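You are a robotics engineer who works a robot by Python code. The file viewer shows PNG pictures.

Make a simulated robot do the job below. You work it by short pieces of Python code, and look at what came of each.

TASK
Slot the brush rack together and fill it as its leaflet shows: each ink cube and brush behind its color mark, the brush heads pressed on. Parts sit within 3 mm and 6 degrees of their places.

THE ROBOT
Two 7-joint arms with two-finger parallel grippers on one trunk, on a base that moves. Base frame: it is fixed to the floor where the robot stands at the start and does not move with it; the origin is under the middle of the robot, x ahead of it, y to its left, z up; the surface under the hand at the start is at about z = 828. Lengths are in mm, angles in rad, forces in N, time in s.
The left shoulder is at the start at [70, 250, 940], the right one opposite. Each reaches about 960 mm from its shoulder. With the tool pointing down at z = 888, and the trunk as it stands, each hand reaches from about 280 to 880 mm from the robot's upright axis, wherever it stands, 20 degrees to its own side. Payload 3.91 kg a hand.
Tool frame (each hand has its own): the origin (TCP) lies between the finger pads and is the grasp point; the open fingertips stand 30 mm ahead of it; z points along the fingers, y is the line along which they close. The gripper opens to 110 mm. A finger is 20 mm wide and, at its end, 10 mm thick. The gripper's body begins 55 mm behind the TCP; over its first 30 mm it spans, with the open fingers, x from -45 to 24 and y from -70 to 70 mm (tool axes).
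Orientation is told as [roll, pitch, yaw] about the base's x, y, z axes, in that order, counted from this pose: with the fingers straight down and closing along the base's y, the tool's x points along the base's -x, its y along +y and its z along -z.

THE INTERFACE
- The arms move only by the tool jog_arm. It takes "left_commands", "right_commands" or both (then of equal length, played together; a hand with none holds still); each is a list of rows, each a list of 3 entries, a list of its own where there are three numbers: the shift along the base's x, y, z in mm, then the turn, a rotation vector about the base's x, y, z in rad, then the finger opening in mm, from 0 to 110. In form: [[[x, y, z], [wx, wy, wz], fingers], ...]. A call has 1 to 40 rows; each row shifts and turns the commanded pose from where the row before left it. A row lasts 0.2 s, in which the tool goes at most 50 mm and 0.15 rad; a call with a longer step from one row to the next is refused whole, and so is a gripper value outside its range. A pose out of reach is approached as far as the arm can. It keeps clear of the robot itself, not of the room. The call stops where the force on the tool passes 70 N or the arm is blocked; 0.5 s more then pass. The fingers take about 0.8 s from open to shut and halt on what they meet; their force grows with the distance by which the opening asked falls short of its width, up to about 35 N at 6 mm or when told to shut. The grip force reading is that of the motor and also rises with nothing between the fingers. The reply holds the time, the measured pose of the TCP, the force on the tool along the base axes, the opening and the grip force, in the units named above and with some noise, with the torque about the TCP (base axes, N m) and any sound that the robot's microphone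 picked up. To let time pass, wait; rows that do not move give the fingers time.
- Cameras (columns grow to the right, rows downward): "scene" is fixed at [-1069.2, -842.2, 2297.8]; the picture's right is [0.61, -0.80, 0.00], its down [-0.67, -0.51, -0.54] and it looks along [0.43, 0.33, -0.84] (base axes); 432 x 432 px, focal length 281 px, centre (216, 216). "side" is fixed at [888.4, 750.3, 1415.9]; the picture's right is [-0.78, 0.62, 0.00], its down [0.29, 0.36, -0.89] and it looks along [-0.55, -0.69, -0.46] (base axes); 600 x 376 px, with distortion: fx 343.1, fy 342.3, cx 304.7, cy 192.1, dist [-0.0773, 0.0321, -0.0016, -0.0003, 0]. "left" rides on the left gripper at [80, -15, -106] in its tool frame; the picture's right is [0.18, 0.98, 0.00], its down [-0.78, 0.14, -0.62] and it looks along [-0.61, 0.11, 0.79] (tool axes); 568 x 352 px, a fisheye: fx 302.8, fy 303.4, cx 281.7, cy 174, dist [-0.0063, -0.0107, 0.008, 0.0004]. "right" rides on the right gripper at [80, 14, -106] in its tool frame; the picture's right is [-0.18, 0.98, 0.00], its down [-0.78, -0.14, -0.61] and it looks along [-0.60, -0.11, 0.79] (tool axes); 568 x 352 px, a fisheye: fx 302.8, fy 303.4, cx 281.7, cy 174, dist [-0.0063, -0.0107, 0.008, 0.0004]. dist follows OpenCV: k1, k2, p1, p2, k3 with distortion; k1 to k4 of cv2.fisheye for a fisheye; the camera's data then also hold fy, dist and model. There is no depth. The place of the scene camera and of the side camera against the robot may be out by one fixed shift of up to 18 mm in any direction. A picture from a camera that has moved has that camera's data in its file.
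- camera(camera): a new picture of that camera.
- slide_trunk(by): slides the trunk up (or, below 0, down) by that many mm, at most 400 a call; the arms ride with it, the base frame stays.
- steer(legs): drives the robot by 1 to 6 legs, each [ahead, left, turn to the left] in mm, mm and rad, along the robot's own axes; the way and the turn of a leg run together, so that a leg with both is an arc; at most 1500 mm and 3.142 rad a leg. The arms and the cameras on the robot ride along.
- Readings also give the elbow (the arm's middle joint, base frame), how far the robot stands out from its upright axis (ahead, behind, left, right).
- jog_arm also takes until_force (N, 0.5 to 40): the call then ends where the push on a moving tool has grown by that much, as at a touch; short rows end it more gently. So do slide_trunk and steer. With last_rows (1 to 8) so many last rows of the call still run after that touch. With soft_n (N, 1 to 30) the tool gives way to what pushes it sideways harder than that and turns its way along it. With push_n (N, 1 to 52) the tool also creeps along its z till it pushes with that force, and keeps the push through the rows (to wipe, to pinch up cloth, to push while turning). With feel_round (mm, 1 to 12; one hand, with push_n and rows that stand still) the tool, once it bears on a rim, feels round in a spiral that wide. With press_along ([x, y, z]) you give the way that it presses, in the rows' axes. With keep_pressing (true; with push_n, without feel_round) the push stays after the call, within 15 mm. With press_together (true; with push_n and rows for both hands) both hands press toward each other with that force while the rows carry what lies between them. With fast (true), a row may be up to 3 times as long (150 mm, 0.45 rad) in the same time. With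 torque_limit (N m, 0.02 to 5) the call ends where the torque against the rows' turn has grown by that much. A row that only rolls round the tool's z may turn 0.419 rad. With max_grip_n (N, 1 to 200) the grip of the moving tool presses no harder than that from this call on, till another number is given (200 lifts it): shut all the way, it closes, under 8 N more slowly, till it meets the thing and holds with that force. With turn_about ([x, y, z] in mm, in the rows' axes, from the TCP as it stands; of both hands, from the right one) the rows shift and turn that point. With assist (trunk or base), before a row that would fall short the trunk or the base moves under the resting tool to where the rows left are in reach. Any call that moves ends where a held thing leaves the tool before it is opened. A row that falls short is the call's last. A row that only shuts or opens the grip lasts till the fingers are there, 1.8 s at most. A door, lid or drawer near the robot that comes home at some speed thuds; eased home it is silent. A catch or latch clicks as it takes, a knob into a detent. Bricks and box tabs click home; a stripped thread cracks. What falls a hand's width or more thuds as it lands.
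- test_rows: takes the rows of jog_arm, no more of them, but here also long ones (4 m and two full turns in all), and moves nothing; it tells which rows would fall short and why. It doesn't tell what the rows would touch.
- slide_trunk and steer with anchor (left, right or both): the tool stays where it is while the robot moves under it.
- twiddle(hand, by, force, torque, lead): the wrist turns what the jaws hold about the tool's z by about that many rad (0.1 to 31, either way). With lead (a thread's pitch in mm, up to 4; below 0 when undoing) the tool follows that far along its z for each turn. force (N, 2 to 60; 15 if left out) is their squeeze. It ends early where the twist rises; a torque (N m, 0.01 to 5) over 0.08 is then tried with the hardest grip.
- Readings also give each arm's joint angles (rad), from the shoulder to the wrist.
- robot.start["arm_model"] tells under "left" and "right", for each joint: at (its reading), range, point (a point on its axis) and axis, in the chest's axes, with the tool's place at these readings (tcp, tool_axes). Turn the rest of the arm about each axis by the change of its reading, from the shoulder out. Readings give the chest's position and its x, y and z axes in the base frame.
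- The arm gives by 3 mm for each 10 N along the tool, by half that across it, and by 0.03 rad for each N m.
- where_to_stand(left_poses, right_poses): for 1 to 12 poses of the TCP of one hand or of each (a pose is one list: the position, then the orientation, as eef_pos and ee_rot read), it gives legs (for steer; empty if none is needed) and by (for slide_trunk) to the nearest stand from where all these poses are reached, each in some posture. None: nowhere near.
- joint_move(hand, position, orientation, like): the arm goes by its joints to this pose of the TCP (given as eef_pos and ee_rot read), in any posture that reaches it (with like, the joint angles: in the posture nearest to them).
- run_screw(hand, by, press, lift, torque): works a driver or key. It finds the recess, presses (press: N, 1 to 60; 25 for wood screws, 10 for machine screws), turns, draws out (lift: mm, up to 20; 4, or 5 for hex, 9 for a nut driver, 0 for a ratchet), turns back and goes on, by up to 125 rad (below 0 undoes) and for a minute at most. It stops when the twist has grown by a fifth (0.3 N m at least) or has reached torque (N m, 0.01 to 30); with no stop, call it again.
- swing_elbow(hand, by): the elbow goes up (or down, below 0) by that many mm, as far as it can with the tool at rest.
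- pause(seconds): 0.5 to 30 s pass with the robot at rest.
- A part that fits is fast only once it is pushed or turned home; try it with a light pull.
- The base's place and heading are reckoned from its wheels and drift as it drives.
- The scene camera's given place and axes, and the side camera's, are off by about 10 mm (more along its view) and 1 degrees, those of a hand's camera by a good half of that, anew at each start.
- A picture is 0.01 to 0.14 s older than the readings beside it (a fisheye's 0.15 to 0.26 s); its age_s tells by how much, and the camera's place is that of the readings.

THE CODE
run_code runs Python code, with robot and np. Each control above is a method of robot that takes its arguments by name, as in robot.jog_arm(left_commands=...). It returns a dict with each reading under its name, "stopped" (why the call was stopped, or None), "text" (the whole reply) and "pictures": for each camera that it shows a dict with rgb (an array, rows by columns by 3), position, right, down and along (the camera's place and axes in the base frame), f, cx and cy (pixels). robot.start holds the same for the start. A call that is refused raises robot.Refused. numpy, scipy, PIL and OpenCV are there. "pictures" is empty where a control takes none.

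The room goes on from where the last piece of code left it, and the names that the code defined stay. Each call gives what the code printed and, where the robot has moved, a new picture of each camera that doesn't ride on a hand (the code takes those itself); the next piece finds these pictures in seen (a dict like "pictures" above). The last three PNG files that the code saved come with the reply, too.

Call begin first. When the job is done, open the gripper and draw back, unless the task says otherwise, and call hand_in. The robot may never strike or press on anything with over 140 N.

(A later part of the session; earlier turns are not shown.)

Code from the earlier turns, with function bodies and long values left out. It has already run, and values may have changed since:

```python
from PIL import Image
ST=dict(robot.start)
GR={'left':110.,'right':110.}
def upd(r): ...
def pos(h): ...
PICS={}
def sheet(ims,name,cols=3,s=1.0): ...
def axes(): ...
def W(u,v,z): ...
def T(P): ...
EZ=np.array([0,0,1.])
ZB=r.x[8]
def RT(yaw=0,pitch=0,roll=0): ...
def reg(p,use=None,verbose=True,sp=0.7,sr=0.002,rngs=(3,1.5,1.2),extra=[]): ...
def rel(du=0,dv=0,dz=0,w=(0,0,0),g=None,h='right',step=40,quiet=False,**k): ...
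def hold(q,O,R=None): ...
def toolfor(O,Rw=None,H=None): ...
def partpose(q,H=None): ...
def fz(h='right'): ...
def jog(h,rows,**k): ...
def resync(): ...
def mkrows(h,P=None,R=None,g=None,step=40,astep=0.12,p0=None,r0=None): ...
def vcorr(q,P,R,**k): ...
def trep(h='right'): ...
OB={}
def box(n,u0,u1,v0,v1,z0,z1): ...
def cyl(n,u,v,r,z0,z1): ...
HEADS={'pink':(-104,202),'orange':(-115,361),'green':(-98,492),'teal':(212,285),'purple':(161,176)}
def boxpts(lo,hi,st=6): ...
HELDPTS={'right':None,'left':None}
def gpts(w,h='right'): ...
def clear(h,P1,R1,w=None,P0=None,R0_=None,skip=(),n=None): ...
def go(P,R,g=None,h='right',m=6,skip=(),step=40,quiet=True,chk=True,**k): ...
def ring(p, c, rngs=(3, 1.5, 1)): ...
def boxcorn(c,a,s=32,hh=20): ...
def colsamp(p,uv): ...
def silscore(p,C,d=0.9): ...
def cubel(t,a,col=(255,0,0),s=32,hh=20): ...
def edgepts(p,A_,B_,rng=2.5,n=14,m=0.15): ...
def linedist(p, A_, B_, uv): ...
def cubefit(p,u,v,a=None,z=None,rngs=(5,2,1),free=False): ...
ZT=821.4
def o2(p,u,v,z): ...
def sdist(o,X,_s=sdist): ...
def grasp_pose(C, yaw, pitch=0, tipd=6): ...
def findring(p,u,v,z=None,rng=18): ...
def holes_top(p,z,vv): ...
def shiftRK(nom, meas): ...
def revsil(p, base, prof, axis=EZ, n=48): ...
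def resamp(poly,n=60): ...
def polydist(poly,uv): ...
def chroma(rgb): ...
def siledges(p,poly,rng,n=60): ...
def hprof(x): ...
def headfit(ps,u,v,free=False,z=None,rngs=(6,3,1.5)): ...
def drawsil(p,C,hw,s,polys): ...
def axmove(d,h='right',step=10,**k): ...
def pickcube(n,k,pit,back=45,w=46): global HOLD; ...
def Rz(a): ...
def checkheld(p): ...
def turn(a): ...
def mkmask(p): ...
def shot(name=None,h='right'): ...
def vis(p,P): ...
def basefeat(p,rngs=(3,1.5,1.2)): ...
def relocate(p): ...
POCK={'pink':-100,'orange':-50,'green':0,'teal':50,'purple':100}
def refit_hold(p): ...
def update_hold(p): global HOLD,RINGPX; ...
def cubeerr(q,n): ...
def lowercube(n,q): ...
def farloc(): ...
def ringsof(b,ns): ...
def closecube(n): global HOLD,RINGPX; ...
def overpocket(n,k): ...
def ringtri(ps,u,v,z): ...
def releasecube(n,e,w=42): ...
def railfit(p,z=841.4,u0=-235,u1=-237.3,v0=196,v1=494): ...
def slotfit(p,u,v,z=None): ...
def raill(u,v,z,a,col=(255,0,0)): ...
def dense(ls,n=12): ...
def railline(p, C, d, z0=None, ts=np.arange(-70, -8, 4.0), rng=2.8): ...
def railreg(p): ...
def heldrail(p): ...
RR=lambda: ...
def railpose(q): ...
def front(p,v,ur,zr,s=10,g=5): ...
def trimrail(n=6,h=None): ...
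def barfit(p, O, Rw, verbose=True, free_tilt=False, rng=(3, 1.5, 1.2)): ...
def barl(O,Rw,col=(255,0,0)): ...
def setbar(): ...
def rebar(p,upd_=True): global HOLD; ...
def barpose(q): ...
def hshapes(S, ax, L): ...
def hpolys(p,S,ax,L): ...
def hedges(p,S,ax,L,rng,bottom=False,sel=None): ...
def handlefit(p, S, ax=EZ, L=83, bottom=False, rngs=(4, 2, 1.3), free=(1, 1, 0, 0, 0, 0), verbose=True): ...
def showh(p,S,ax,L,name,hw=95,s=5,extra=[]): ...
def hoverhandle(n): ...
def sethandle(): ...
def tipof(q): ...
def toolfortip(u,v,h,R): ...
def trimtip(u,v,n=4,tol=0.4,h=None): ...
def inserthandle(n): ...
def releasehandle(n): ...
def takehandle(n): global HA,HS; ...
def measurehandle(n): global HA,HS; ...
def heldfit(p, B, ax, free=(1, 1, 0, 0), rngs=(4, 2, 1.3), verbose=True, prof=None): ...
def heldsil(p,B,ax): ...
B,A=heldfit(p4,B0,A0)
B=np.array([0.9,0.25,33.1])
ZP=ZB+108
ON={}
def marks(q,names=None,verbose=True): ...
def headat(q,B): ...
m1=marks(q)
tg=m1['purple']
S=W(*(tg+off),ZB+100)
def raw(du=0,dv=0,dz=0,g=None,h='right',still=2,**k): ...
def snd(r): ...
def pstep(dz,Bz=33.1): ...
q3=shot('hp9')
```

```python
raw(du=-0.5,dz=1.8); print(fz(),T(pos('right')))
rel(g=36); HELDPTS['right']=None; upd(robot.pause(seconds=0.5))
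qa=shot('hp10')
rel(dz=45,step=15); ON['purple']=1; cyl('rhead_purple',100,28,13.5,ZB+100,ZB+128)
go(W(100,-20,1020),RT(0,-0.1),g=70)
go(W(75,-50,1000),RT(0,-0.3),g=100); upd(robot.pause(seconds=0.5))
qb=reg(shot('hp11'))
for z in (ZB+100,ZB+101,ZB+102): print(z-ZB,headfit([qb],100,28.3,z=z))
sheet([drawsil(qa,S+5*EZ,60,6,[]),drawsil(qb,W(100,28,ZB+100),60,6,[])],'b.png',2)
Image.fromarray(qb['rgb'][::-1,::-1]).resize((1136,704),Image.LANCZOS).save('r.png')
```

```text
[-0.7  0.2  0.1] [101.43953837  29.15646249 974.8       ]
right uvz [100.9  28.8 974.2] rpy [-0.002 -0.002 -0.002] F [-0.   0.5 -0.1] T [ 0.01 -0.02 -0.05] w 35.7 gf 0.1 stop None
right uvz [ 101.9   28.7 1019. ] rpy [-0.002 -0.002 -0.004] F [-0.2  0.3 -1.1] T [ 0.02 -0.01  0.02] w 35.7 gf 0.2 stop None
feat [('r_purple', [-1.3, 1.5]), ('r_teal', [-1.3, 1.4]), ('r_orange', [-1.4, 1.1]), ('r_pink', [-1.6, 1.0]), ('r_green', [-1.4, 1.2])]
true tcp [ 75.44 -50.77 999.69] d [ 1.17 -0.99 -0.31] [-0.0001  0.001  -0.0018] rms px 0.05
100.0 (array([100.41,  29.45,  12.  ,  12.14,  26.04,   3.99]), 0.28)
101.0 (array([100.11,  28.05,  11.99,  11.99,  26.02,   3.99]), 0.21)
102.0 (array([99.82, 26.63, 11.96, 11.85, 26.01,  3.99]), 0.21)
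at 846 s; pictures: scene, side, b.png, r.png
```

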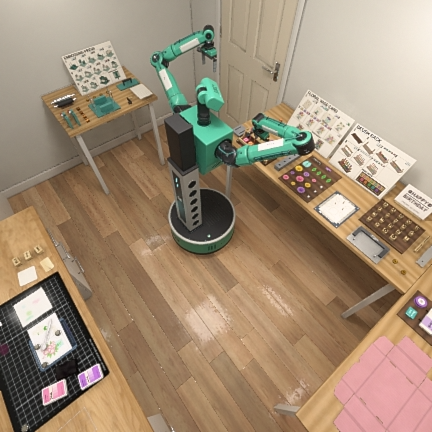

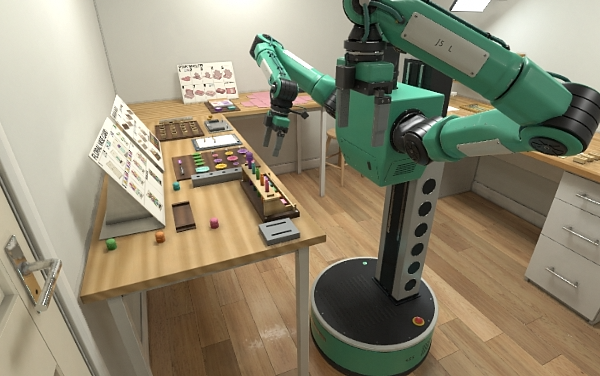

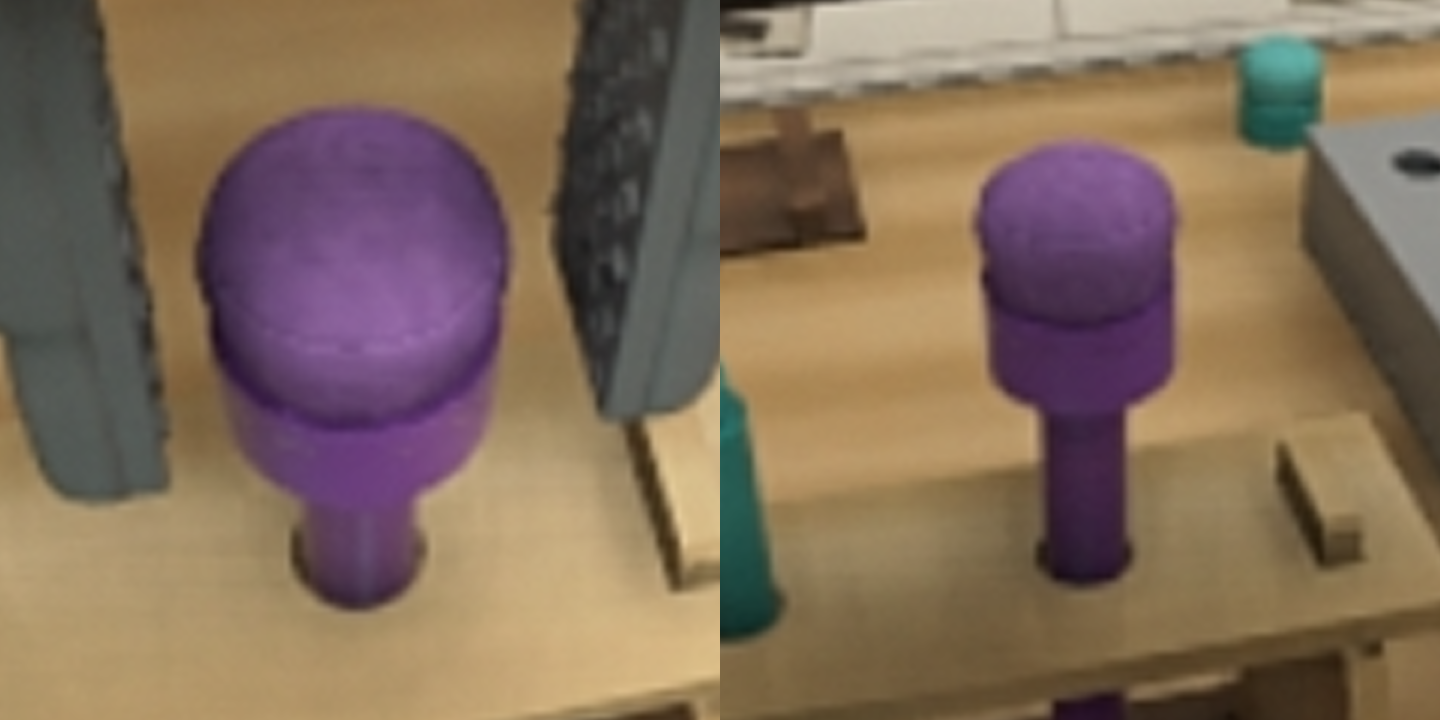

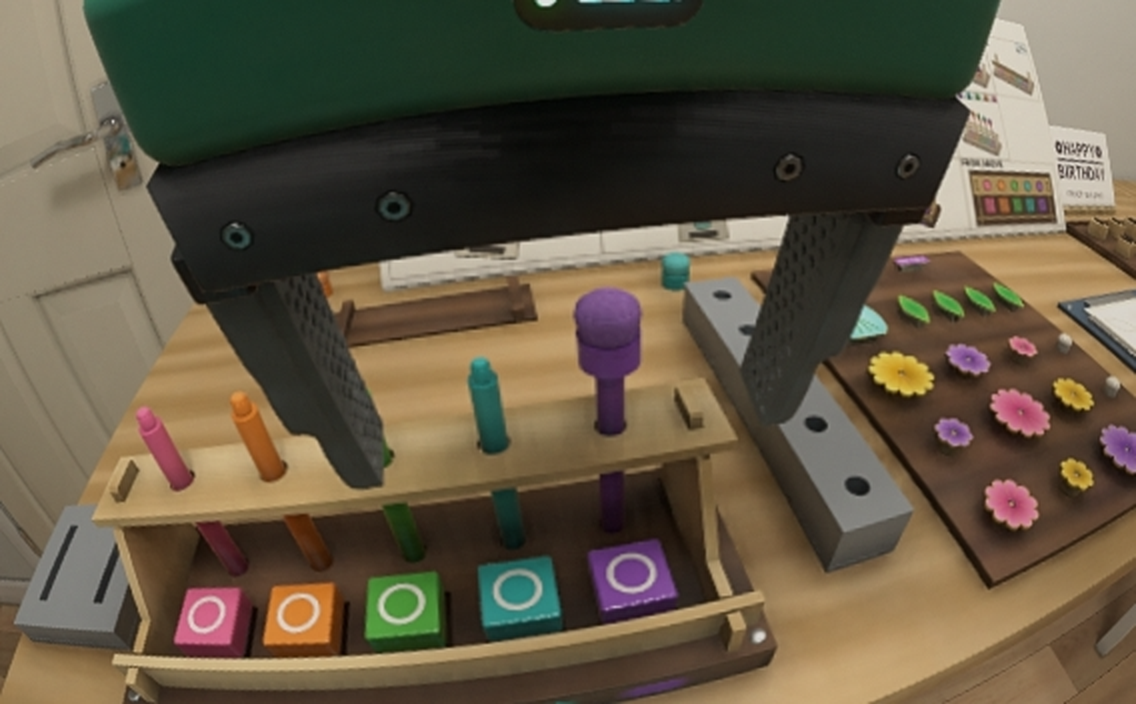

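```python
go(W(100,-20,1035),RT(0,-0.1),g=56)
go(W(200,200,1030),RT(0,0))
go(W(212,287,920),RT(0,0),g=44)
upd(robot.pause(seconds=0.5))
p=shot('ht1')
x,e=headfit([p],212,285,rngs=(8,4,2,1.5)); print(x,e)
im=drawsil(p,W(x[0],x[1],ZT+13),45,8,[revsil(p,W(x[0],x[1],ZT),hprof(x[2:]))])
im2=drawsil(p,W(x[0],x[1],ZT+13),120,3,[])
sheet([im,im2],'a.png',2)
print(clear('right',W(x[0],x[1],ZT+33),RT(0,0),44,skip=('head_teal',)))
```

```text
[213.56 290.93  11.71  12.29  26.     4.  ] 0.09
[('finger:table', 3.0), ('finger:leaf', 34.3), ('body:leaf', 45.4), ('cam:leaf', 123.4)]
at 851 s; pictures: scene, side, a.png
```

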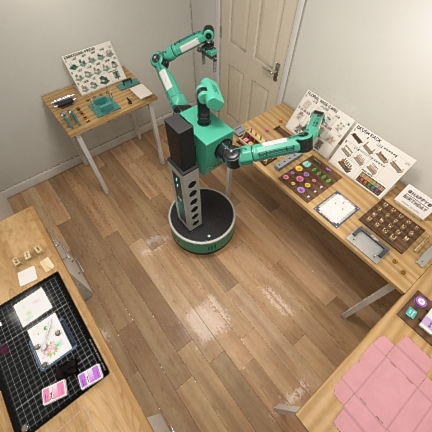

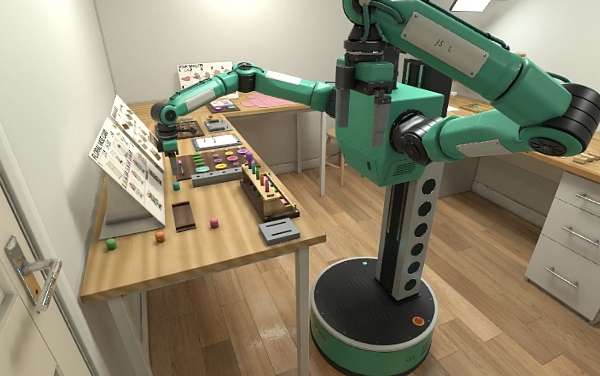

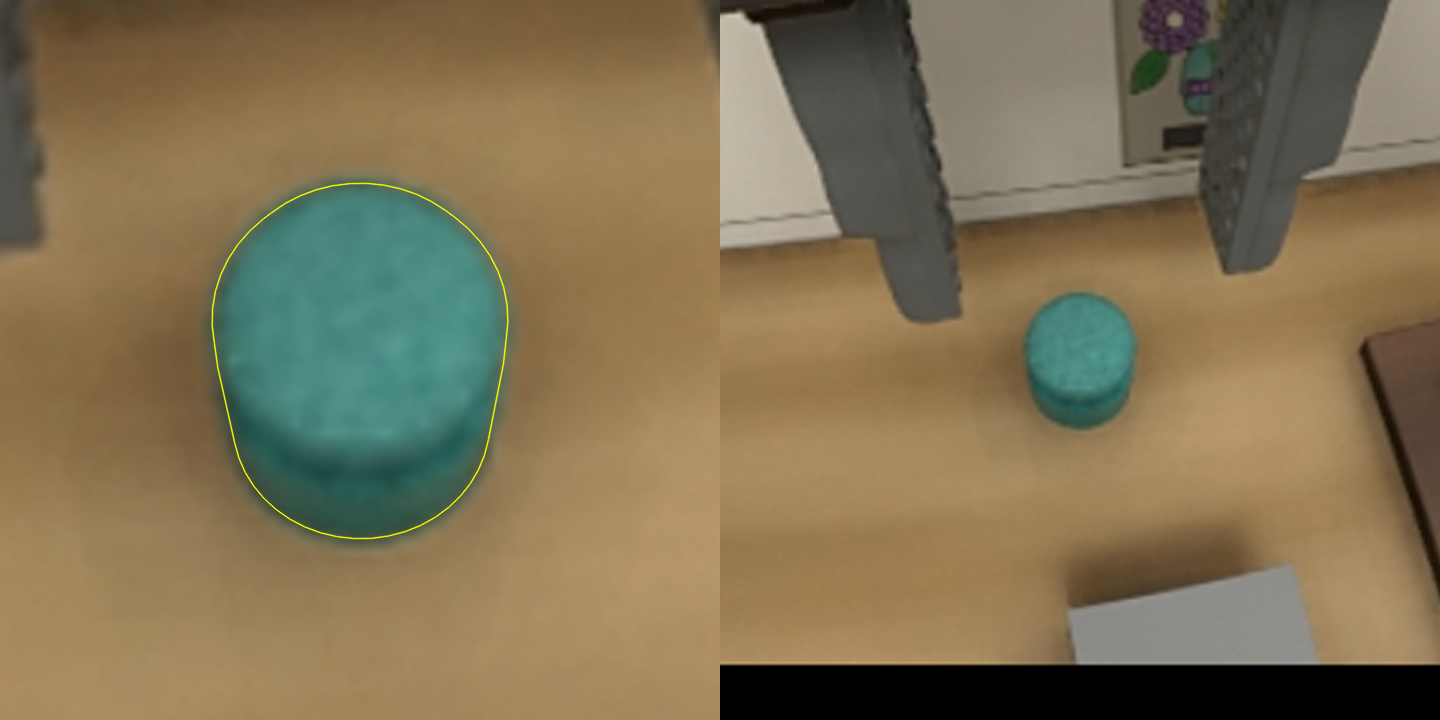

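```python
def pickhead(n,x,R,g=40):
    cyl('head_'+n,x[0],x[1],12.5,ZT,ZT+27)
    go(W(x[0],x[1],ZT+66),R,g=g,skip=('head_'+n,)); upd(robot.pause(seconds=0.5))
    p2=shot(); x2,e=headfit([p2],x[0],x[1]); print(x2,e,T(p2['tcp'])); assert e<0.3 and np.hypot(*(x2[:2]-x[:2]))<3
    d=np.r_[x2[:2],0]-np.r_[T(p2['tcp'])[:2],0]
    rel(d[0],d[1],0,quiet=True)
    r=rel(dz=ZT+33.3-p2['tcp'][2],step=10,until_force=5); assert not r['stopped']
    rel(g=0); print(fz())
    p4=shot(); B0=p4['R'].T@(W(x2[0],x2[1],ZT)-p4['tcp']); A=p4['R'].T@EZ; print(B0)
    B,A=heldfit(p4,B0,A); heldfit(p4,B0,A,(1,1,1,0))
    HELDPTS['right']=boxpts((-13,-13,5),(13,13,37),5); del OB['head_'+n]
    rel(dz=45,step=15); upd(robot.pause(seconds=0.5))
    p5=shot(); heldfit(p5,B,A)
    sheet([drawsil(q,q['tcp']+q['R']@(B+13*A),60,6,[heldsil(q,B,A)]) for q in(p4,p5)],'b.png',2)
    return B,A
B,A=pickhead('teal',x,RT(0,0))
```

```text
[213.19 291.55  11.97  12.3   26.     4.  ] 0.1 [213.83964365 290.60524587 890.2       ]
right uvz [211.9 290.4 852.7] rpy [-0.002 -0.001 -0.002] F [ 0.9 -0.9  0.1] T [-0.02 -0.01  0.01] w 40.1 gf 0.1 stop None
right uvz [212.1 290.6 853. ] rpy [-0.004 -0.001 -0.002] F [-0.   0.5  2.5] T [ 0.01 -0.02  0.01] w 23.8 gf 35.4 stop None
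[0.2 0.5 2.2]
[-0.89648949 -1.09209495 31.6055335 ]
held [0.447 1.579] B [-0.45  0.49 31.61] med 0.19
held [-0.175  1.487  0.946] B [-1.07  0.39 32.55] med 0.09
right uvz [211.7 290.4 898.8] rpy [-0.003  0.001 -0.003] F [ 0.4 -0.4  0.1] T [ 0.02 -0.04  0.01] w 24.2 gf 35.1 stop None
held [ 0.146 -0.05 ] B [-0.3   0.44 31.61] med 0.17
at 859 s; pictures: scene, side, b.png
```

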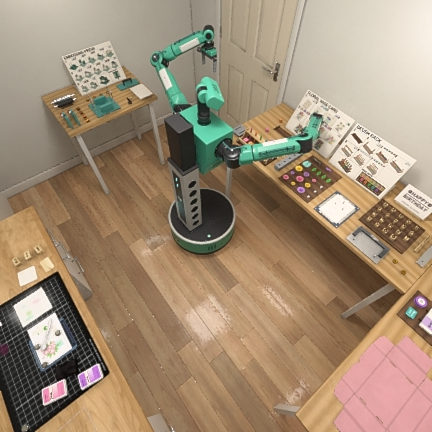

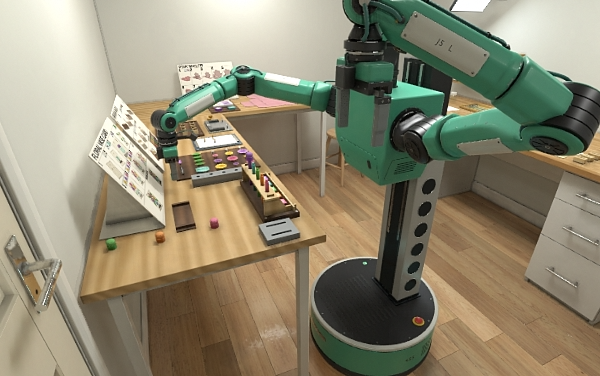

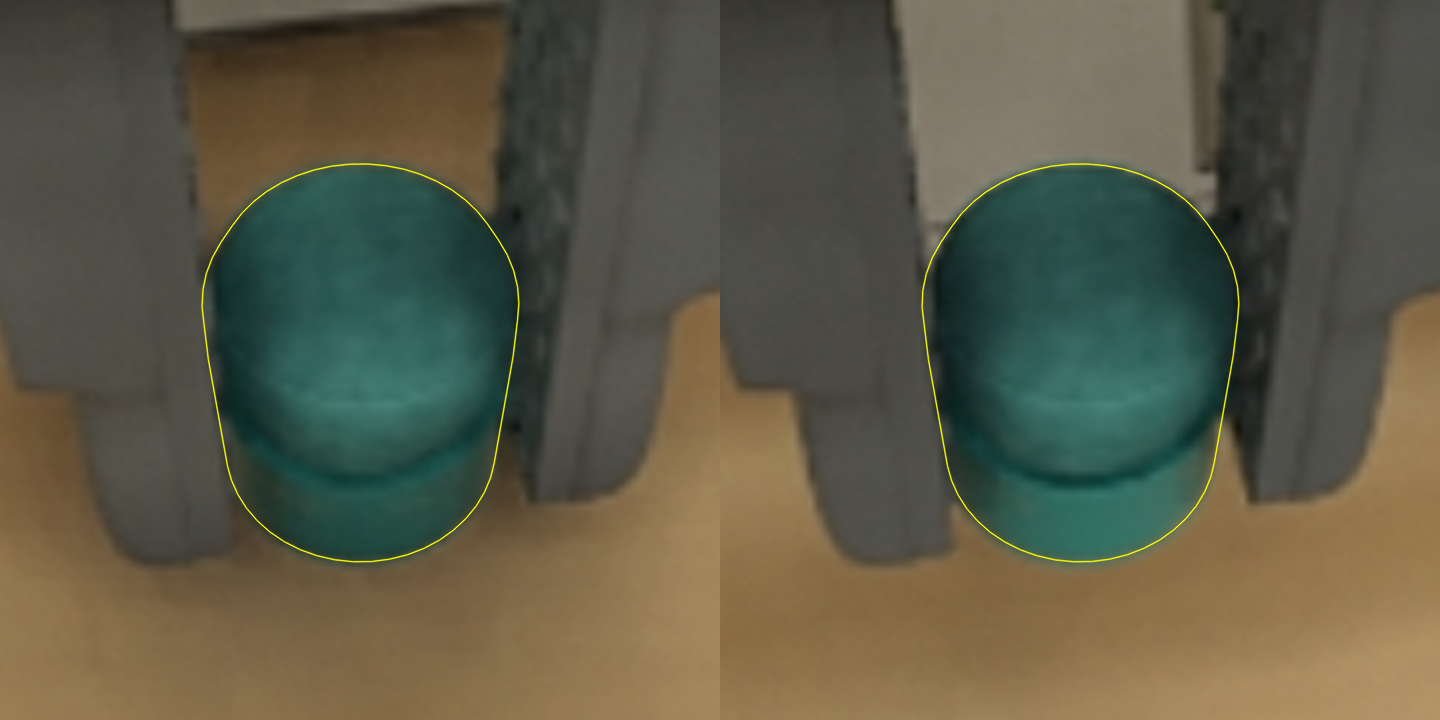

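```python
B=np.array([-0.6,0.42,32.0])
def overpeg(n,B,A,R=None):
    global m1,tg,S
    u=POCK[n]; R=RT(0,0) if R is None else R
    go(W(u,52,1015),R,step=25)
    go(W(u,50,ZP+B[2]+12),R,step=15,m=5); upd(robot.pause(seconds=0.5))
    q=shot(); B2,_=heldfit(q,B,A); assert np.linalg.norm(B2-B)<0.7,'moved in hand'
    m1=marks(q); hb=headat(q,B2); tg=m1[n]; S=W(*tg,ZB+100)
    i1=drawsil(q,S+5*EZ,60,6,[heldsil(q,B2,A)]+hpolys(q,S,EZ,34))
    assert np.hypot(tg[0]-u,tg[1]-28.3)<4
    rel(tg[0]-hb[0],tg[1]-hb[1]-0.3,0,step=10,quiet=True); rel(dz=ZP+5-hb[2],step=5,until_force=3,quiet=True); upd(robot.pause(seconds=0.5))
    d,i2=checkpeg(n,B2,A); sheet([i1,i2],'b.png',2); return B2,d
def checkpeg(n,B,A):
    global S
    q2=shot(); heldfit(q2,B,A); m2=marks(q2,[k for k in m1 if k!=n])
    ds={k:m2[k]-m1[k] for k in m2 if abs(POCK[k]-POCK[n])<60}; print({k:np.round(m2[k]-m1[k],2).tolist() for k in m2})
    hs=[v for k,v in ds.items() if k not in ON] or list(ds.values())
    off=np.mean(hs,0); hb=headat(q2,B); d=hb[:2]-(tg+off); print('off',np.round(off,2),'head-peg',np.round(d,2),round(hb[2]-ZP,1))
    S=W(*(tg+off),ZB+100)
    return d,drawsil(q2,S+5*EZ,60,6,[heldsil(q2,B,A)]+hpolys(q2,S,EZ,34))
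go(W(200,250,1015),RT(0,0),step=25)
B,d=overpeg('teal',B,A)
```

```text
held [-0.145 -0.092] B [-0.75  0.33 32.  ] med 0.1
{'orange': [-52.14, 27.81], 'green': [-1.79, 27.73], 'teal': [48.84, 27.6], 'purple': [99.23, 28.52]}
held [0.14  0.052] B [-0.61  0.38 32.  ] med 0.11
{'orange': [-52.25, 29.27], 'green': [-1.84, 28.88], 'purple': [98.77, 28.9]}
{'orange': [-0.11, 1.46], 'green': [-0.05, 1.15], 'purple': [-0.46, 0.38]}
off [-0.05  1.15] head-peg [-0.27 -0.66] 4.4
at 867 s; pictures: scene, side, b.png
```

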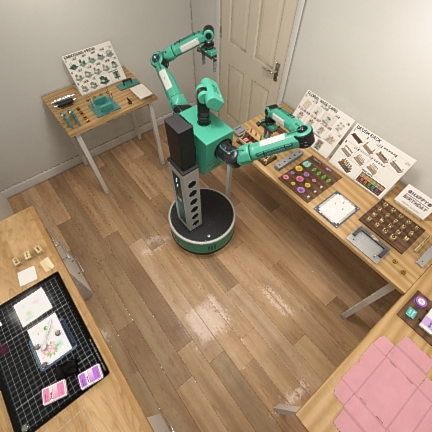

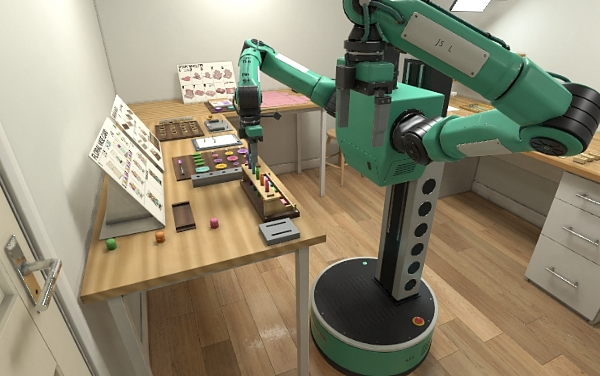

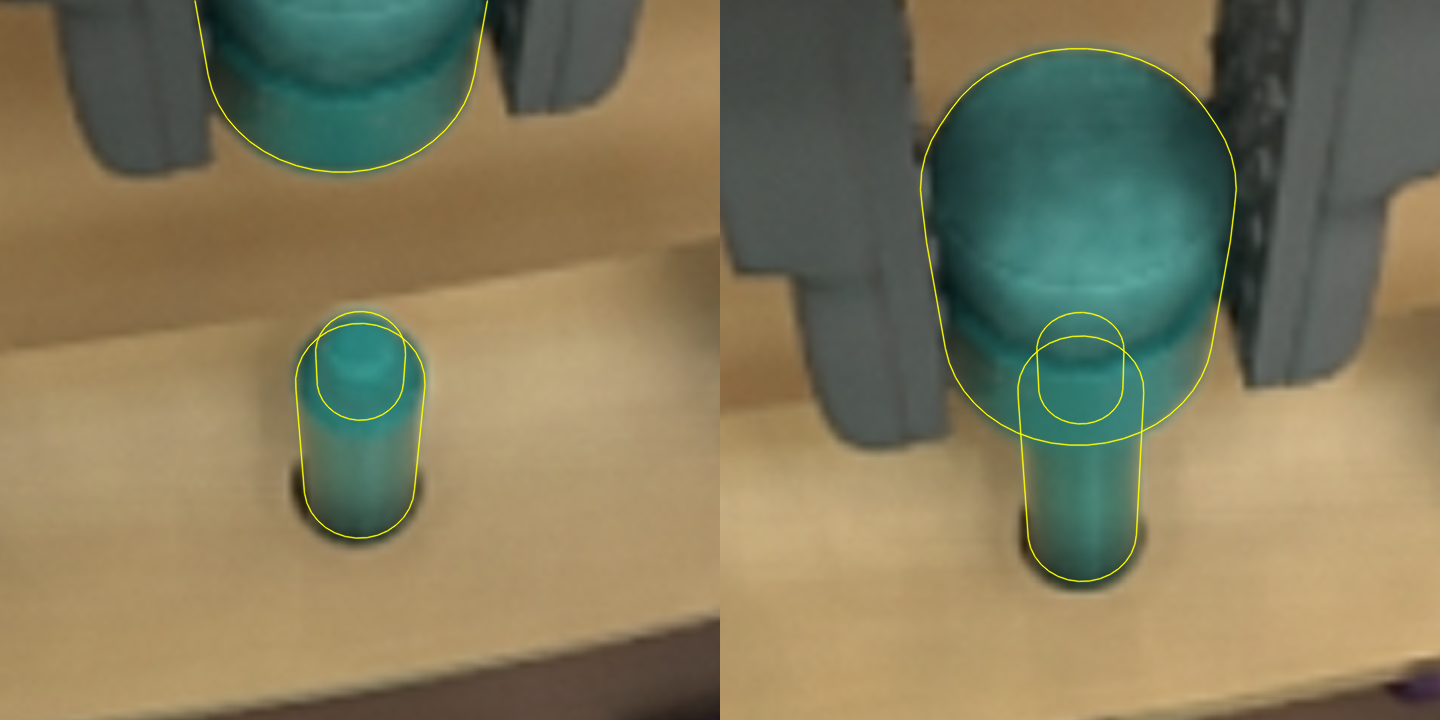

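```python
def presshead(B,A):
    r=rel(dz=-14,step=1.5,until_force=4); print(snd(r),fz(),'gap',round(pos('right')[2]-B[2]-(ZB+100),2))
    heard=bool(snd(r))
    for i in range(20):
        r=raw(dz=-1); heard|=bool(snd(r)); F=fz(); heard|=bool(snd(ST)); gap=pos('right')[2]-B[2]-(ZB+100)
        print('F',F,'gap',round(gap,2),'uv',np.round(T(pos('right'))[:2],1),snd(r),snd(ST),r['stopped'])
        if F[2]>(15 if heard else 12) or np.hypot(F[0],F[1])>5: break
    q3=shot(); heldfit(q3,B,A,(0,1,1,0))
    sheet([drawsil(q3,S+5*EZ,60,6,[heldsil(q3,B,A)]),drawsil(q3,S+5*EZ,60,6,[])],'b.png',2)
    return heard,F
raw(du=0.3,dv=0.6)
heard,F=presshead(B,A)
```

```text
right uvz [ 49.3  27.1 977.9] rpy [ 0.002 -0.002  0.01 ] F [-0.6  0.2 -0.8] T [ 0.02  0.03 -0.01] w 24.2 gf 35.0 stop stopped in row 6 (right hand): the force on the tool changed by as much as was asked; the 
[] [-0.3  0.  -0.3] gap 6.77
F [-0.1  0.2  0.6] gap 7.27 uv [50.4 27.8] [] [] None
F [0.  0.1 4.1] gap 7.17 uv [49.8 28. ] [] [] None
F [-0.1  0.1  3.6] gap 7.17 uv [49.9 28.1] [] [] None
F [-0.1  0.   6.3] gap 5.47 uv [48.  25.7] [] [] None
F [-0.1  0.5  6.3] gap 4.97 uv [47.8 26. ] [] [] None
F [ 0.  -0.1  6. ] gap 4.67 uv [47.5 26.9] [] [] None
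F [0.3 0.1 5.9] gap 2.87 uv [49.1 26.6] [] [] None
F [-0.  -0.2  5.2] gap 2.37 uv [49.6 26.6] ['heard: snap'] [] None
F [0.  0.2 5.1] gap 2.37 uv [49.6 26.6] [] [] None
F [ 0.1 -0.1  8. ] gap 1.57 uv [49.5 26.9] [] [] None
F [ 0.4 -0.1 10.4] gap 1.47 uv [49.7 26.8] [] [] None
F [ 0.3 -0.3 12.7] gap 1.87 uv [48.4 28.2] [] [] None
F [-0.  -0.1 15.4] gap 1.77 uv [48.3 28.2] [] [] None
held [0.018 0.173] B [-0.75  0.35 32.17] med 0.17
at 887 s; pictures: scene, side, b.png
```

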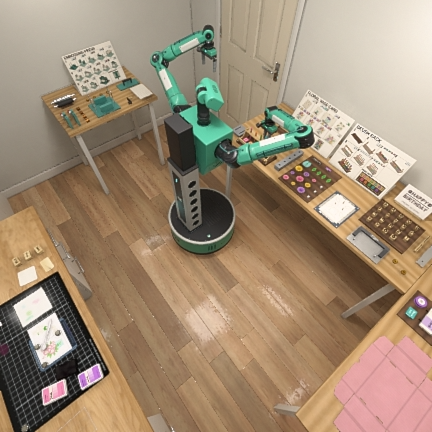

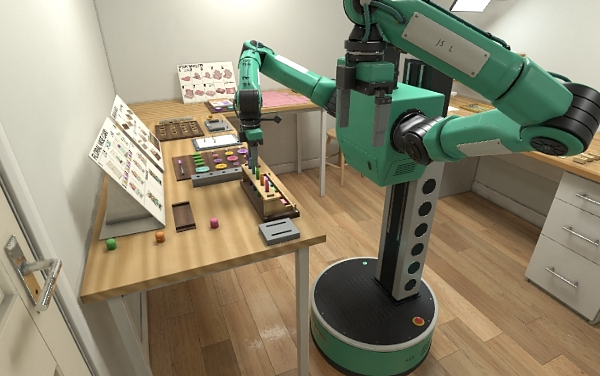

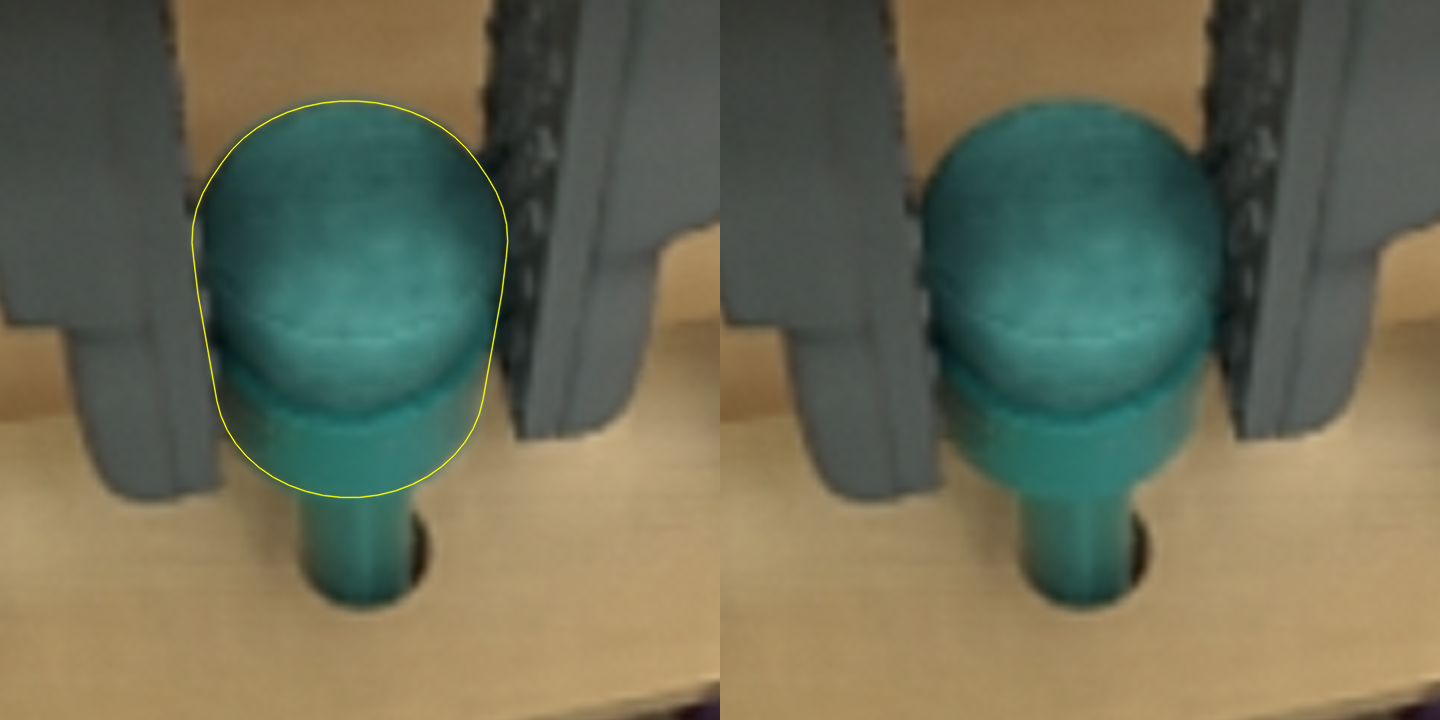

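```python
def letgo(n,F,du=0.6):
    raw(dz=F[2]/2.4+0.5); F2=fz(); print(F2)
    if F2[2]>1: raw(dz=F2[2]/2.4); print(fz())
    if du: raw(du=du)
    rel(g=36,quiet=True); HELDPTS['right']=None; upd(robot.pause(seconds=0.5)); trep()
    qa=shot(); rel(dz=48,step=15); ON[n]=1; cyl('rhead_'+n,POCK[n],28,13.5,ZB+100,ZB+129); upd(robot.pause(seconds=0.5)); qb=shot()
    sheet([drawsil(qa,S+5*EZ,60,6,[]),drawsil(qb,S+5*EZ,60,6,[])],'b.png',2)
letgo('teal',F)
print(ST['robot x, y, heading'])
print({k:v for k,v in ST.items() if k not in('text','pictures')})
```

```text
[ 0.1 -0.3  0.6]
right uvz [ 50.4  27.5 972.7] rpy [ 0.002 -0.002  0.008] F [ 0.8 -0.8 -0.7] T [ 0.02  0.01 -0.02] w 36.1 gf 0.0 stop None
right uvz [  50.3   28.8 1021.5] rpy [ 0.002 -0.002  0.008] F [ 0.3 -0.2 -0.3] T [-0.01  0.02  0.  ] w 36.1 gf 0.0 stop None
[-56.1, 27.6, -0.257]
{'stopped': None, 'time_s': 893.2, 'left_eef_pos': [448.6, 332.6, 1238.5], 'left_ee_rot': [-0.004, -0.002, -0.263], 'left_force': [-0.4, -0.1, 0.5], 'left_wrist_torque': [-0.02, 0.03, 0.0], 'left_gripper_width': 110.3, 'left_gripper_force': 0.1, 'left_joint angles': [2.772, 1.159, -2.114, 1.822, 2.155, -2.014, 0.663], 'left_elbow': [232.6, 583.3, 1259.5], 'right_eef_pos': [358.4, -234.0, 1021.1], 'right_ee_rot': [0.002, -0.002, -0.254], 'right_force': [-0.1, -0.3, 0.0], 'right_wrist_torque': [-0.01, 0.02, 0.01], 'right_gripper_width': 36.1, 'right_gripper_force': 0.1, 'right_joint angles': [2.208, 0.693, -1.993, 2.087, 1.997, -1.354, 1.244], 'right_elbow': [139.4, -528.9, 1281.7], 'trunk travel left (down, up)': [-534.0, 406.0], 'robot x, y, heading': [-56.1, 27.6, -0.257], 'stands out': [518.0, 290.0, 691.0, 570.0], 'chest position': [-56.5, 29.4, 1099.1], 'chest axes': [[0.968, -0.2511, -0.003], [0.2511, 0.968, -0.0008], [0.0031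, 0.0, 1.0]], 'arm_model': {'left': {'at': [2.12546, -0.01187, -1.39783, 0.93288, 1.95425, -2.00975, 1.08141], 'range': [[-1.15192, 2.96706], [-0.40143, 2.56563], [-2.56563, 2.56563], [0.03491, 2.51327], [-2.86234, 2.86234], [-2.00713, 2.00713], [-3.00197, 3.00197]], 'point': [[67.3, 176.3, 0.2], [67.3, 251.9, 0.0], [169.1, 250.6, 63.5], [404.6, 227.8, 214.5], [469.7, 145.0, 272.1], [576.4, -55.7, 380.1], [576.7, -55.8, 325.1]], 'axis': [[0.0, -1.0, 0.002], [-0.5292, 0.0017, 0.8485], [-0.8485, 0.0109, -0.5291], [0.5195, -0.1738, -0.8366], [-0.4241, 0.7975, -0.429], [-0.8823, -0.4708, -0.0029], [-0.0047, 0.0026, 1.0]], 'slides': [False, False, False, False, False, False, False], 'tcp': [577.3, -56.2, 190.1], 'tool_axes': [[-1.0, -0.0007, -0.0047], [-0.0007, 1.0, -0.0027], [0.0047, -0.0026, -1.0]]}, 'right': {'at': [0.33859, 2.18131, 0.13648, 1.70309, 2.25793, -1.93627, 0.20001], 'range': [[-1.15192, 2.96706], [-0.40143, 2.56563], [-2.56563, 2.56563], [0.03491, 2.51327], [-2.86234, 2.86234], [-2.00713, 2.00713], [-3.00197, 3.00197]], 'point': [[67.3, -172.5, 0.9], [67.3, -248.1, 1.0], [44.2, -346.3, 66.0], [8.4, -573.9, 226.5], [115.1, -567.9, 281.1], [345.0, -521.1, 372.1], [345.3, -521.2, 317.1]], 'axis': [[0.0, -1.0, 0.002], [-0.9423, -0.0007, -0.3349], [-0.192, -0.8183, 0.5418], [-0.4, 0.5693, 0.7182], [0.9137, 0.186, 0.3614], [0.198, -0.9802, 0.0041], [0.0051, -0.0031, -1.0]], 'slides': [False, False, False, False, False, False, False], 'tcp': [346.0, -521.6, 182.1], 'tool_axes': [[-1.0, 0.0007, -0.0051], [0.0007, 1.0, -0.0031], [0.0051, -0.0031, -1.0]]}}, "right joints allow a turn about the tool's z of": [2.094, -4.363], 'left_mean force': [-0.18, -0.16, -0.05], 'right_mean force': [-0.17, 0.16, -0.06], 'right hand out of reach, approached as far as the arm can': 'row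 3 (row 3: joint 4 at its end (1 is at the shoulder); short by 8.0 mm and 0.0 rad)', "left joints allow a turn about the tool's z of": [3.665, -2.269], 'stopped in row 7 (right hand)': "the force on the tool changed by as much as was asked; the commanded pose now lies on the row's line, as far along as the tool got", 'stopped in row 11 (right hand)': "the force on the tool changed by as much as was asked; the commanded pose now lies on the row's line, as far along as the tool got", 'stopped in row 9 (right hand)': "the force on the tool changed by as much as was asked; the commanded pose now lies on the row's line, as far along as the tool got", 'stopped in row 4 (right hand)': "the force on the tool changed by as much as was asked; the commanded pose now lies on the row's line, as far along as the tool got", 'stopped in row 3 (right hand)': "the force on the tool changed by as much as was asked; the commanded pose now lies on the row's line, as far along as the tool got", 'stopped in row 10 (right hand)': "the force on the tool changed by as much as was asked; the commanded pose now lies on the row's line, as far along as the tool got", 'stopped in row 5 (right hand)': "the force on the tool changed by as much as was asked; the commanded pose now lies on the row's line, as far along as the tool got", 'stopped in row 8 (right hand)': "the force on the tool changed by as much as was asked; the commanded pose now lies on the row's line, as far along as the tool got", 'stopped in row 15 (right hand)': "the force on the tool changed by as much as was asked; the commanded pose now lies on the row's line, as far along as the tool got", 'stopped in row 14 (right hand)': "the force on the tool changed by as much as was asked; the commanded pose now lies on the row's line, as far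 along as the tool got", 'stopped in row 19 (right hand)': "the force on the tool changed by as much as was asked; the commanded pose now lies on the row's line, as far along as the tool got", 'stopped in row 17 (right hand)': "the force on the tool changed by as much as was asked; the commanded pose now lies on the row's line, as far along as the tool got", 'stopped in row 16 (right hand)': "the force on the tool changed by as much as was asked; the commanded pose now lies on the row's line, as far along as the tool got", 'heard': 'snap', 'stopped in row 6 (right hand)': "the force on the tool changed by as much as was asked; the commanded pose now lies on the row's line, as far along as the tool got"}
at 893 s; pictures: scene, side, b.png
```

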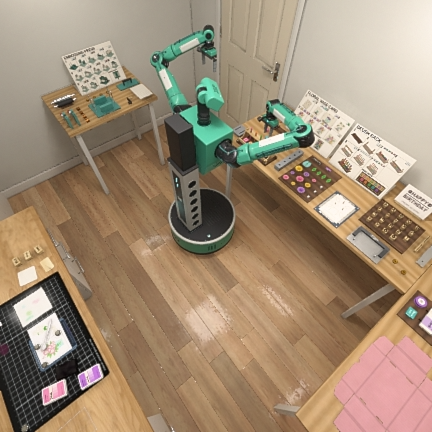

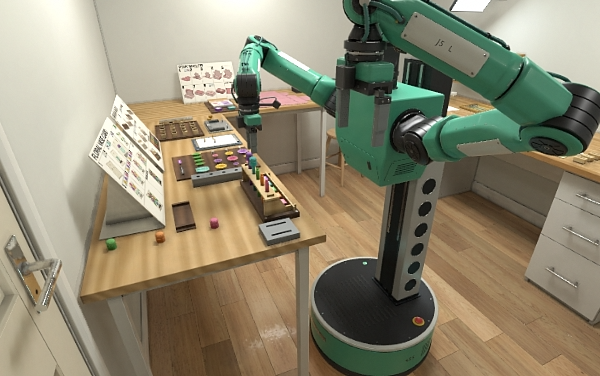

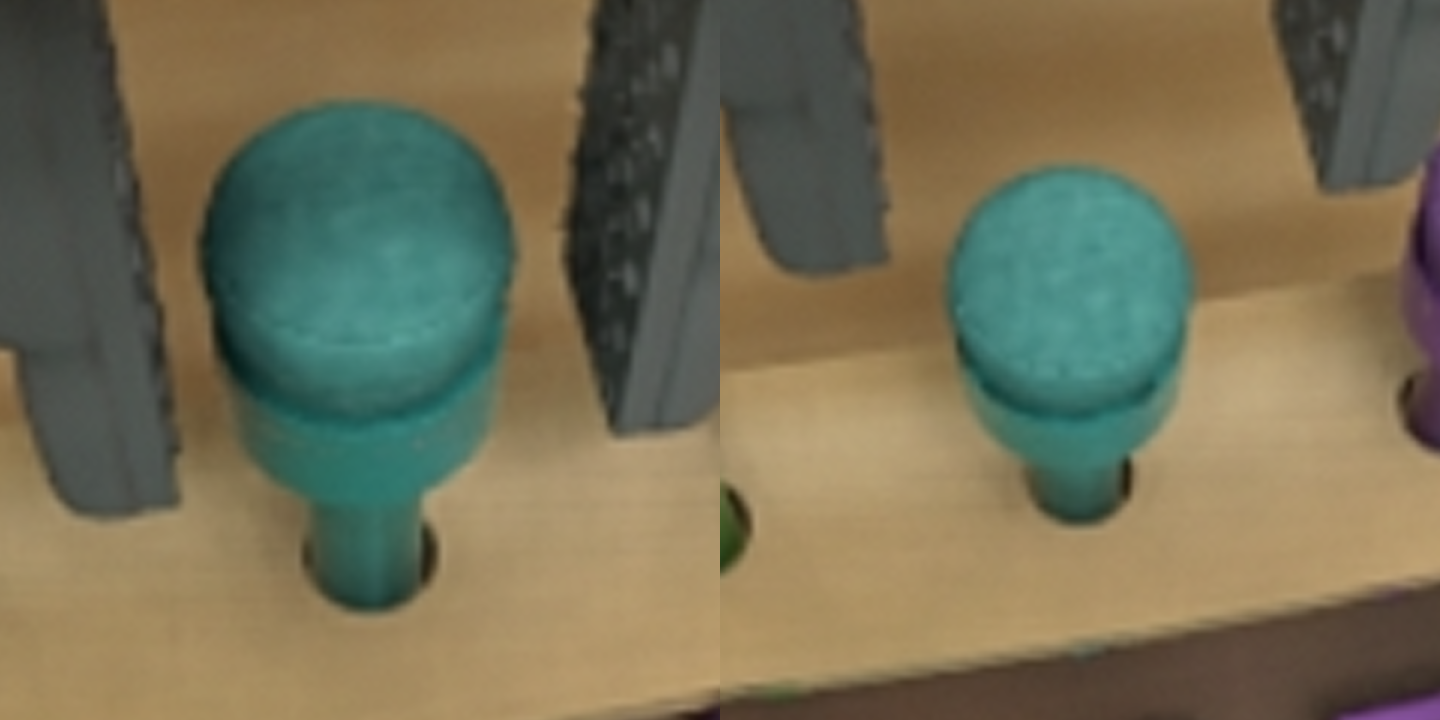

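```python
res=[]
for yaw in np.arange(-2.0,-0.39,0.1):
    for pit in np.arange(-0.7,0.01,0.1):
        R=RT(yaw,pit); C=W(-97,500.4,ZT+13); P=C-R[:,2]*22
        c=dict(clear('right',P,R,40,P0=P,R0_=R,skip=('head_green','table'),n=2))
        lw=min([v for k,v in c.items() if 'leaf' in k] or [99]); ww=min([v for k,v in c.items() if 'wall' in k] or [99])
        res.append((round(yaw,1),round(pit,1),lw,ww))
for pit in np.round(np.arange(-0.7,0.01,0.1),1):
    print(pit,' '.join('%4.1f:%3d/%3d'%(y,l,w) for y,p_,l,w in res if abs(p_-pit)<.01))
print(T(np.r_[ST['robot x, y, heading'][:2],0]))
print([k for k in PICS])
```

```text
-0.7 -2.0: 26/-68 -1.9: 28/-54 -1.8: 31/-37 -1.7: 34/-27 -1.6: 37/-15 -1.5: 36/-10 -1.4: 33/ -6 -1.3: 30/ -3 -1.2: 27/  0 -1.1: 25/  4 -1.0: 23/  8 -0.9: 19/ 14 -0.8: 13/ 20 -0.7:  7/ 99 -0.6:  1/ 99 -0.5: -3/ 99 -0.4: -7/ 99
-0.6 -2.0: 26/-64 -1.9: 28/-48 -1.8: 31/-35 -1.7: 34/-25 -1.6: 37/-15 -1.5: 36/-10 -1.4: 33/ -8 -1.3: 30/ -6 -1.2: 27/ -3 -1.1: 24/  0 -1.0: 18/  4 -0.9: 12/  8 -0.8:  6/ 13 -0.7:  1/ 19 -0.6: -3/ 99 -0.5: -7/ 99 -0.4:-11/ 99
-0.5 -2.0: 19/-56 -1.9: 25/-42 -1.8: 31/-32 -1.7: 34/-24 -1.6: 37/-15 -1.5: 36/-11 -1.4: 33/-10 -1.3: 29/ -8 -1.2: 23/ -6 -1.1: 17/ -4 -1.0: 11/  0 -0.9:  5/  3 -0.8:  0/  7 -0.7: -4/ 12 -0.6: -8/ 17 -0.5:-11/ 23 -0.4:-14/ 99
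-0.4 -2.0: 11/-47 -1.9: 17/-36 -1.8: 23/-29 -1.7: 30/-22 -1.6: 37/-14 -1.5: 34/-12 -1.4: 27/-12 -1.3: 21/-10 -1.2: 15/ -9 -1.1:  9/ -8 -1.0:  3/ -5 -0.9: -1/ -2 -0.8: -6/  1 -0.7: -9/  5 -0.6:-13/ 10 -0.5:-15/ 16 -0.4:-17/ 21
-0.3 -2.0:  3/-38 -1.9:  9/-31 -1.8: 15/-26 -1.7: 21/-21 -1.6: 28/-14 -1.5: 25/-13 -1.4: 19/-14 -1.3: 12/-14 -1.2:  6/-13 -1.1:  1/-12 -1.0: -3/-10 -0.9: -8/ -7 -0.8:-12/ -4 -0.7:-15/ -1 -0.6:-18/  3 -0.5:-20/  8 -0.4:-21/ 13
-0.2 -2.0: -4/-31 -1.9:  1/-27 -1.8:  7/-23 -1.7: 13/-19 -1.6: 20/-14 -1.5: 17/-14 -1.4: 10/-16 -1.3:  4/-17 -1.2: -1/-17 -1.1: -6/-17 -1.0:-11/-16 -0.9:-15/-14 -0.8:-19/-11 -0.7:-21/ -8 -0.6:-24/ -4 -0.5:-25/  0 -0.4:-26/  5
-0.1 -2.0:-14/-25 -1.9: -9/-22 -1.8: -3/-20 -1.7:  3/-17 -1.6:  9/-13 -1.5:  6/-15 -1.4:  0/-18 -1.3: -5/-20 -1.2:-11/-21 -1.1:-16/-22 -1.0:-20/-22 -0.9:-24/-21 -0.8:-27/-19 -0.7:-29/-16 -0.6:-30/-13 -0.5:-30/ -9 -0.4:-30/ -4
-0.0 -2.0:-24/-19 -1.9:-19/-18 -1.8:-14/-17 -1.7: -7/-15 -1.6: -1/-13 -1.5: -4/-15 -1.4:-10/-19 -1.3:-16/-23 -1.2:-21/-25 -1.1:-26/-27 -1.0:-30/-28 -0.9:-32/-27 -0.8:-35/-26 -0.7:-36/-25 -0.6:-36/-22 -0.5:-36/-18 -0.4:-34/-14
[ -95.0143555  -439.23581711    0.        ]
['leaf1', 'leaf2', 'leaf_a', 'leaf_b', 'leaf_c', 's1', 'c0', 'c1', 'c2', 'c3', 'c4', 'c5', 'c6', 'c7', 'c8', 'c9', 'c10', 'c11', 'f110', 'f70', 'f35', 'f8', 'f0', 'sd0', 'sd1', 'sd2', 'front', 'v1', 'v2', 'v3', 'g1', 'g2', 'g3', 'g4', 'g5', 'g6', 'g7', 'g8', 'g9', 'k0', 'k1', 'k2', 'pre_turn', 'post_turn', 'far1', 'far2', 'pick', 'held', 'loc', 'over', 'over2', 'down', 'rel', 'after', 'r1', 'r2', 'r3', 'rail_held', 'rail_up', 'rail_over', 'l0', 'l1', 'l2', 'l3', 'l4', 'rail_rel', 'chk4', 'tab-135', 'tab135', 'tb0', 'tb1', 'bar1', 'bar2', 'l5', 'l6', 'l7', 'chk5a', 'chk5b', 'br1', 'br2', 'hh', 'hh2', 'hd', 'chk6a', 'chk6b',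 'h0', 'hp1', 'hp2', 'hp3', 'hp4', 'hp5', 'hp6', 'hp7', 'hp8', 'hp9', 'hp10', 'hp11', 'ht1']
at 893 s; pictures: none, as the robot has not moved
```

```python
go(W(30,60,1035),RT(0,0),g=70)
go(W(-30,190,1030),RT(0,0)); upd(robot.pause(seconds=0.5))
pa=shot('pre_turn2'); xa=[headfit([pa],*HEADS[n],rngs=(8,4,2,1.5)) for n in('pink',)]; print(xa)
turn(0.8)
upd(robot.pause(seconds=0.5)); pb=shot('post_turn2'); xb=[headfit([pb],*HEADS[n],rngs=(8,4,2,1.5)) for n in('pink',)]; print(xb)
sheet([pa['rgb'][::-1,::-1],pb['rgb'][::-1,::-1]],'r.png',2,1.4)
```

```text
[(array([-103.43,  206.01,   12.01,   12.53,   26.  ,    4.  ]), 0.1)]
[-57.7, 31.1, 0.556] None
right uvz [ -37.6  190.8 1029.7] rpy [ 0.001 -0.001  0.007] F [ 0.1 -0.4  0.7] T [-0.   -0.02 -0.01] w 69.8 gf 0.0 stop None
[(array([-102.01,  205.63,   12.01,   12.51,   26.  ,    4.  ]), 0.09)]
at 904 s; pictures: scene, side, r.png
```

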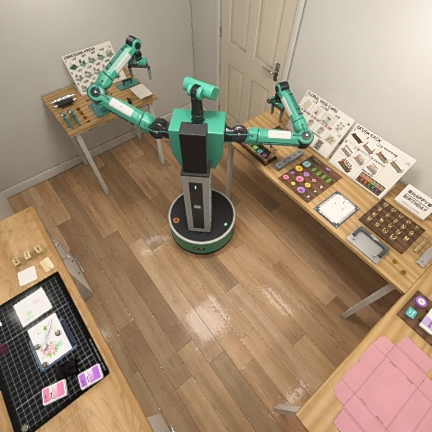

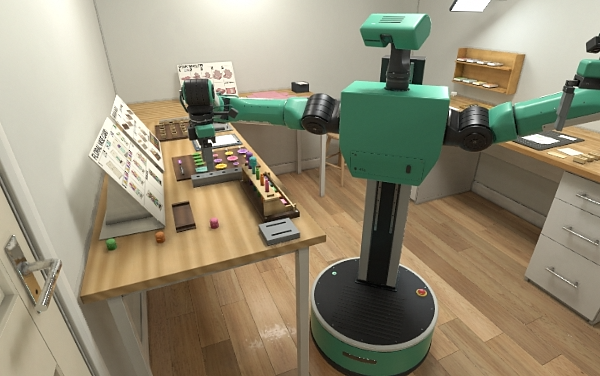

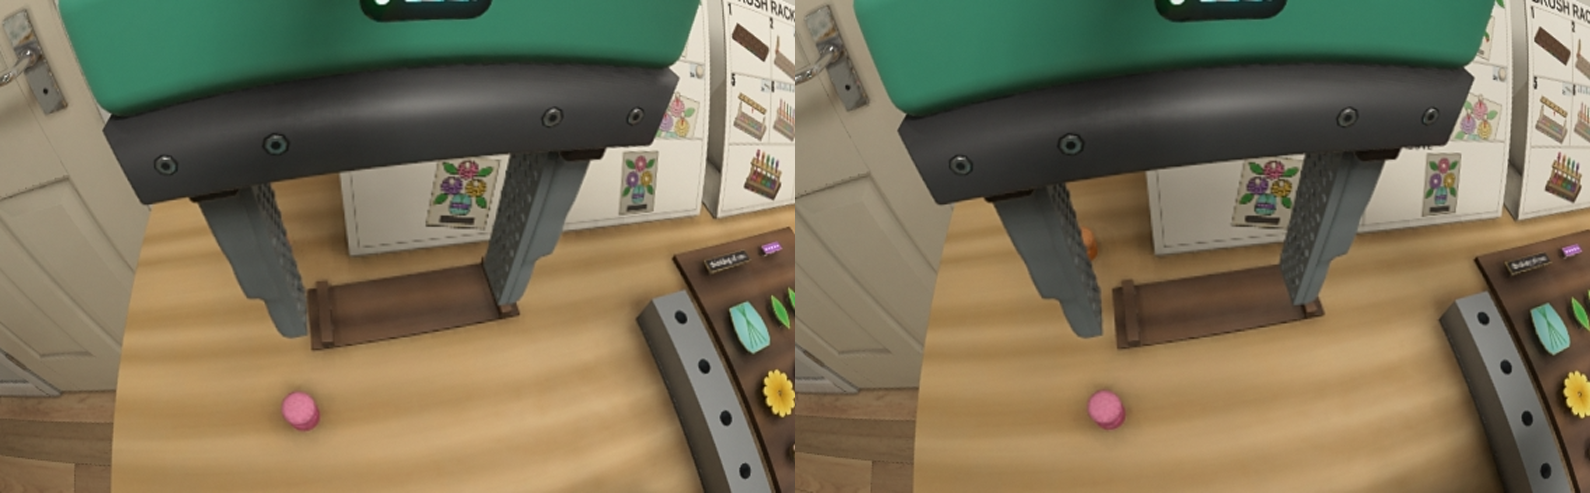

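```python
shiftRK([xa[0][0][:2]],[xb[0][0][:2]]); HEADS['pink']=tuple(xa[0][0][:2])
go(W(-140,330,1000),RT(-0.3,-0.45),g=100); upd(robot.pause(seconds=0.5)); c1=shot('cor1')
go(W(-170,410,950),RT(-0.8,-0.55),g=100); upd(robot.pause(seconds=0.5)); c2=shot('cor2')
for q,n in((c1,'a.png'),(c2,'b.png')): Image.fromarray(q['rgb'][::-1,::-1]).resize((1420,880),Image.LANCZOS).save(n)
print(ST['right_joint angles'],T(np.array(ST['right_elbow'])))
```

```text
rack frame shift [ 1.42 -0.38] 0
[1.951, 1.005, -2.115, 1.426, 1.295, -1.609, 2.002] [  87.43710274  179.49706502 1175.5       ]
at 910 s; pictures: scene, side, a.png, b.png
```

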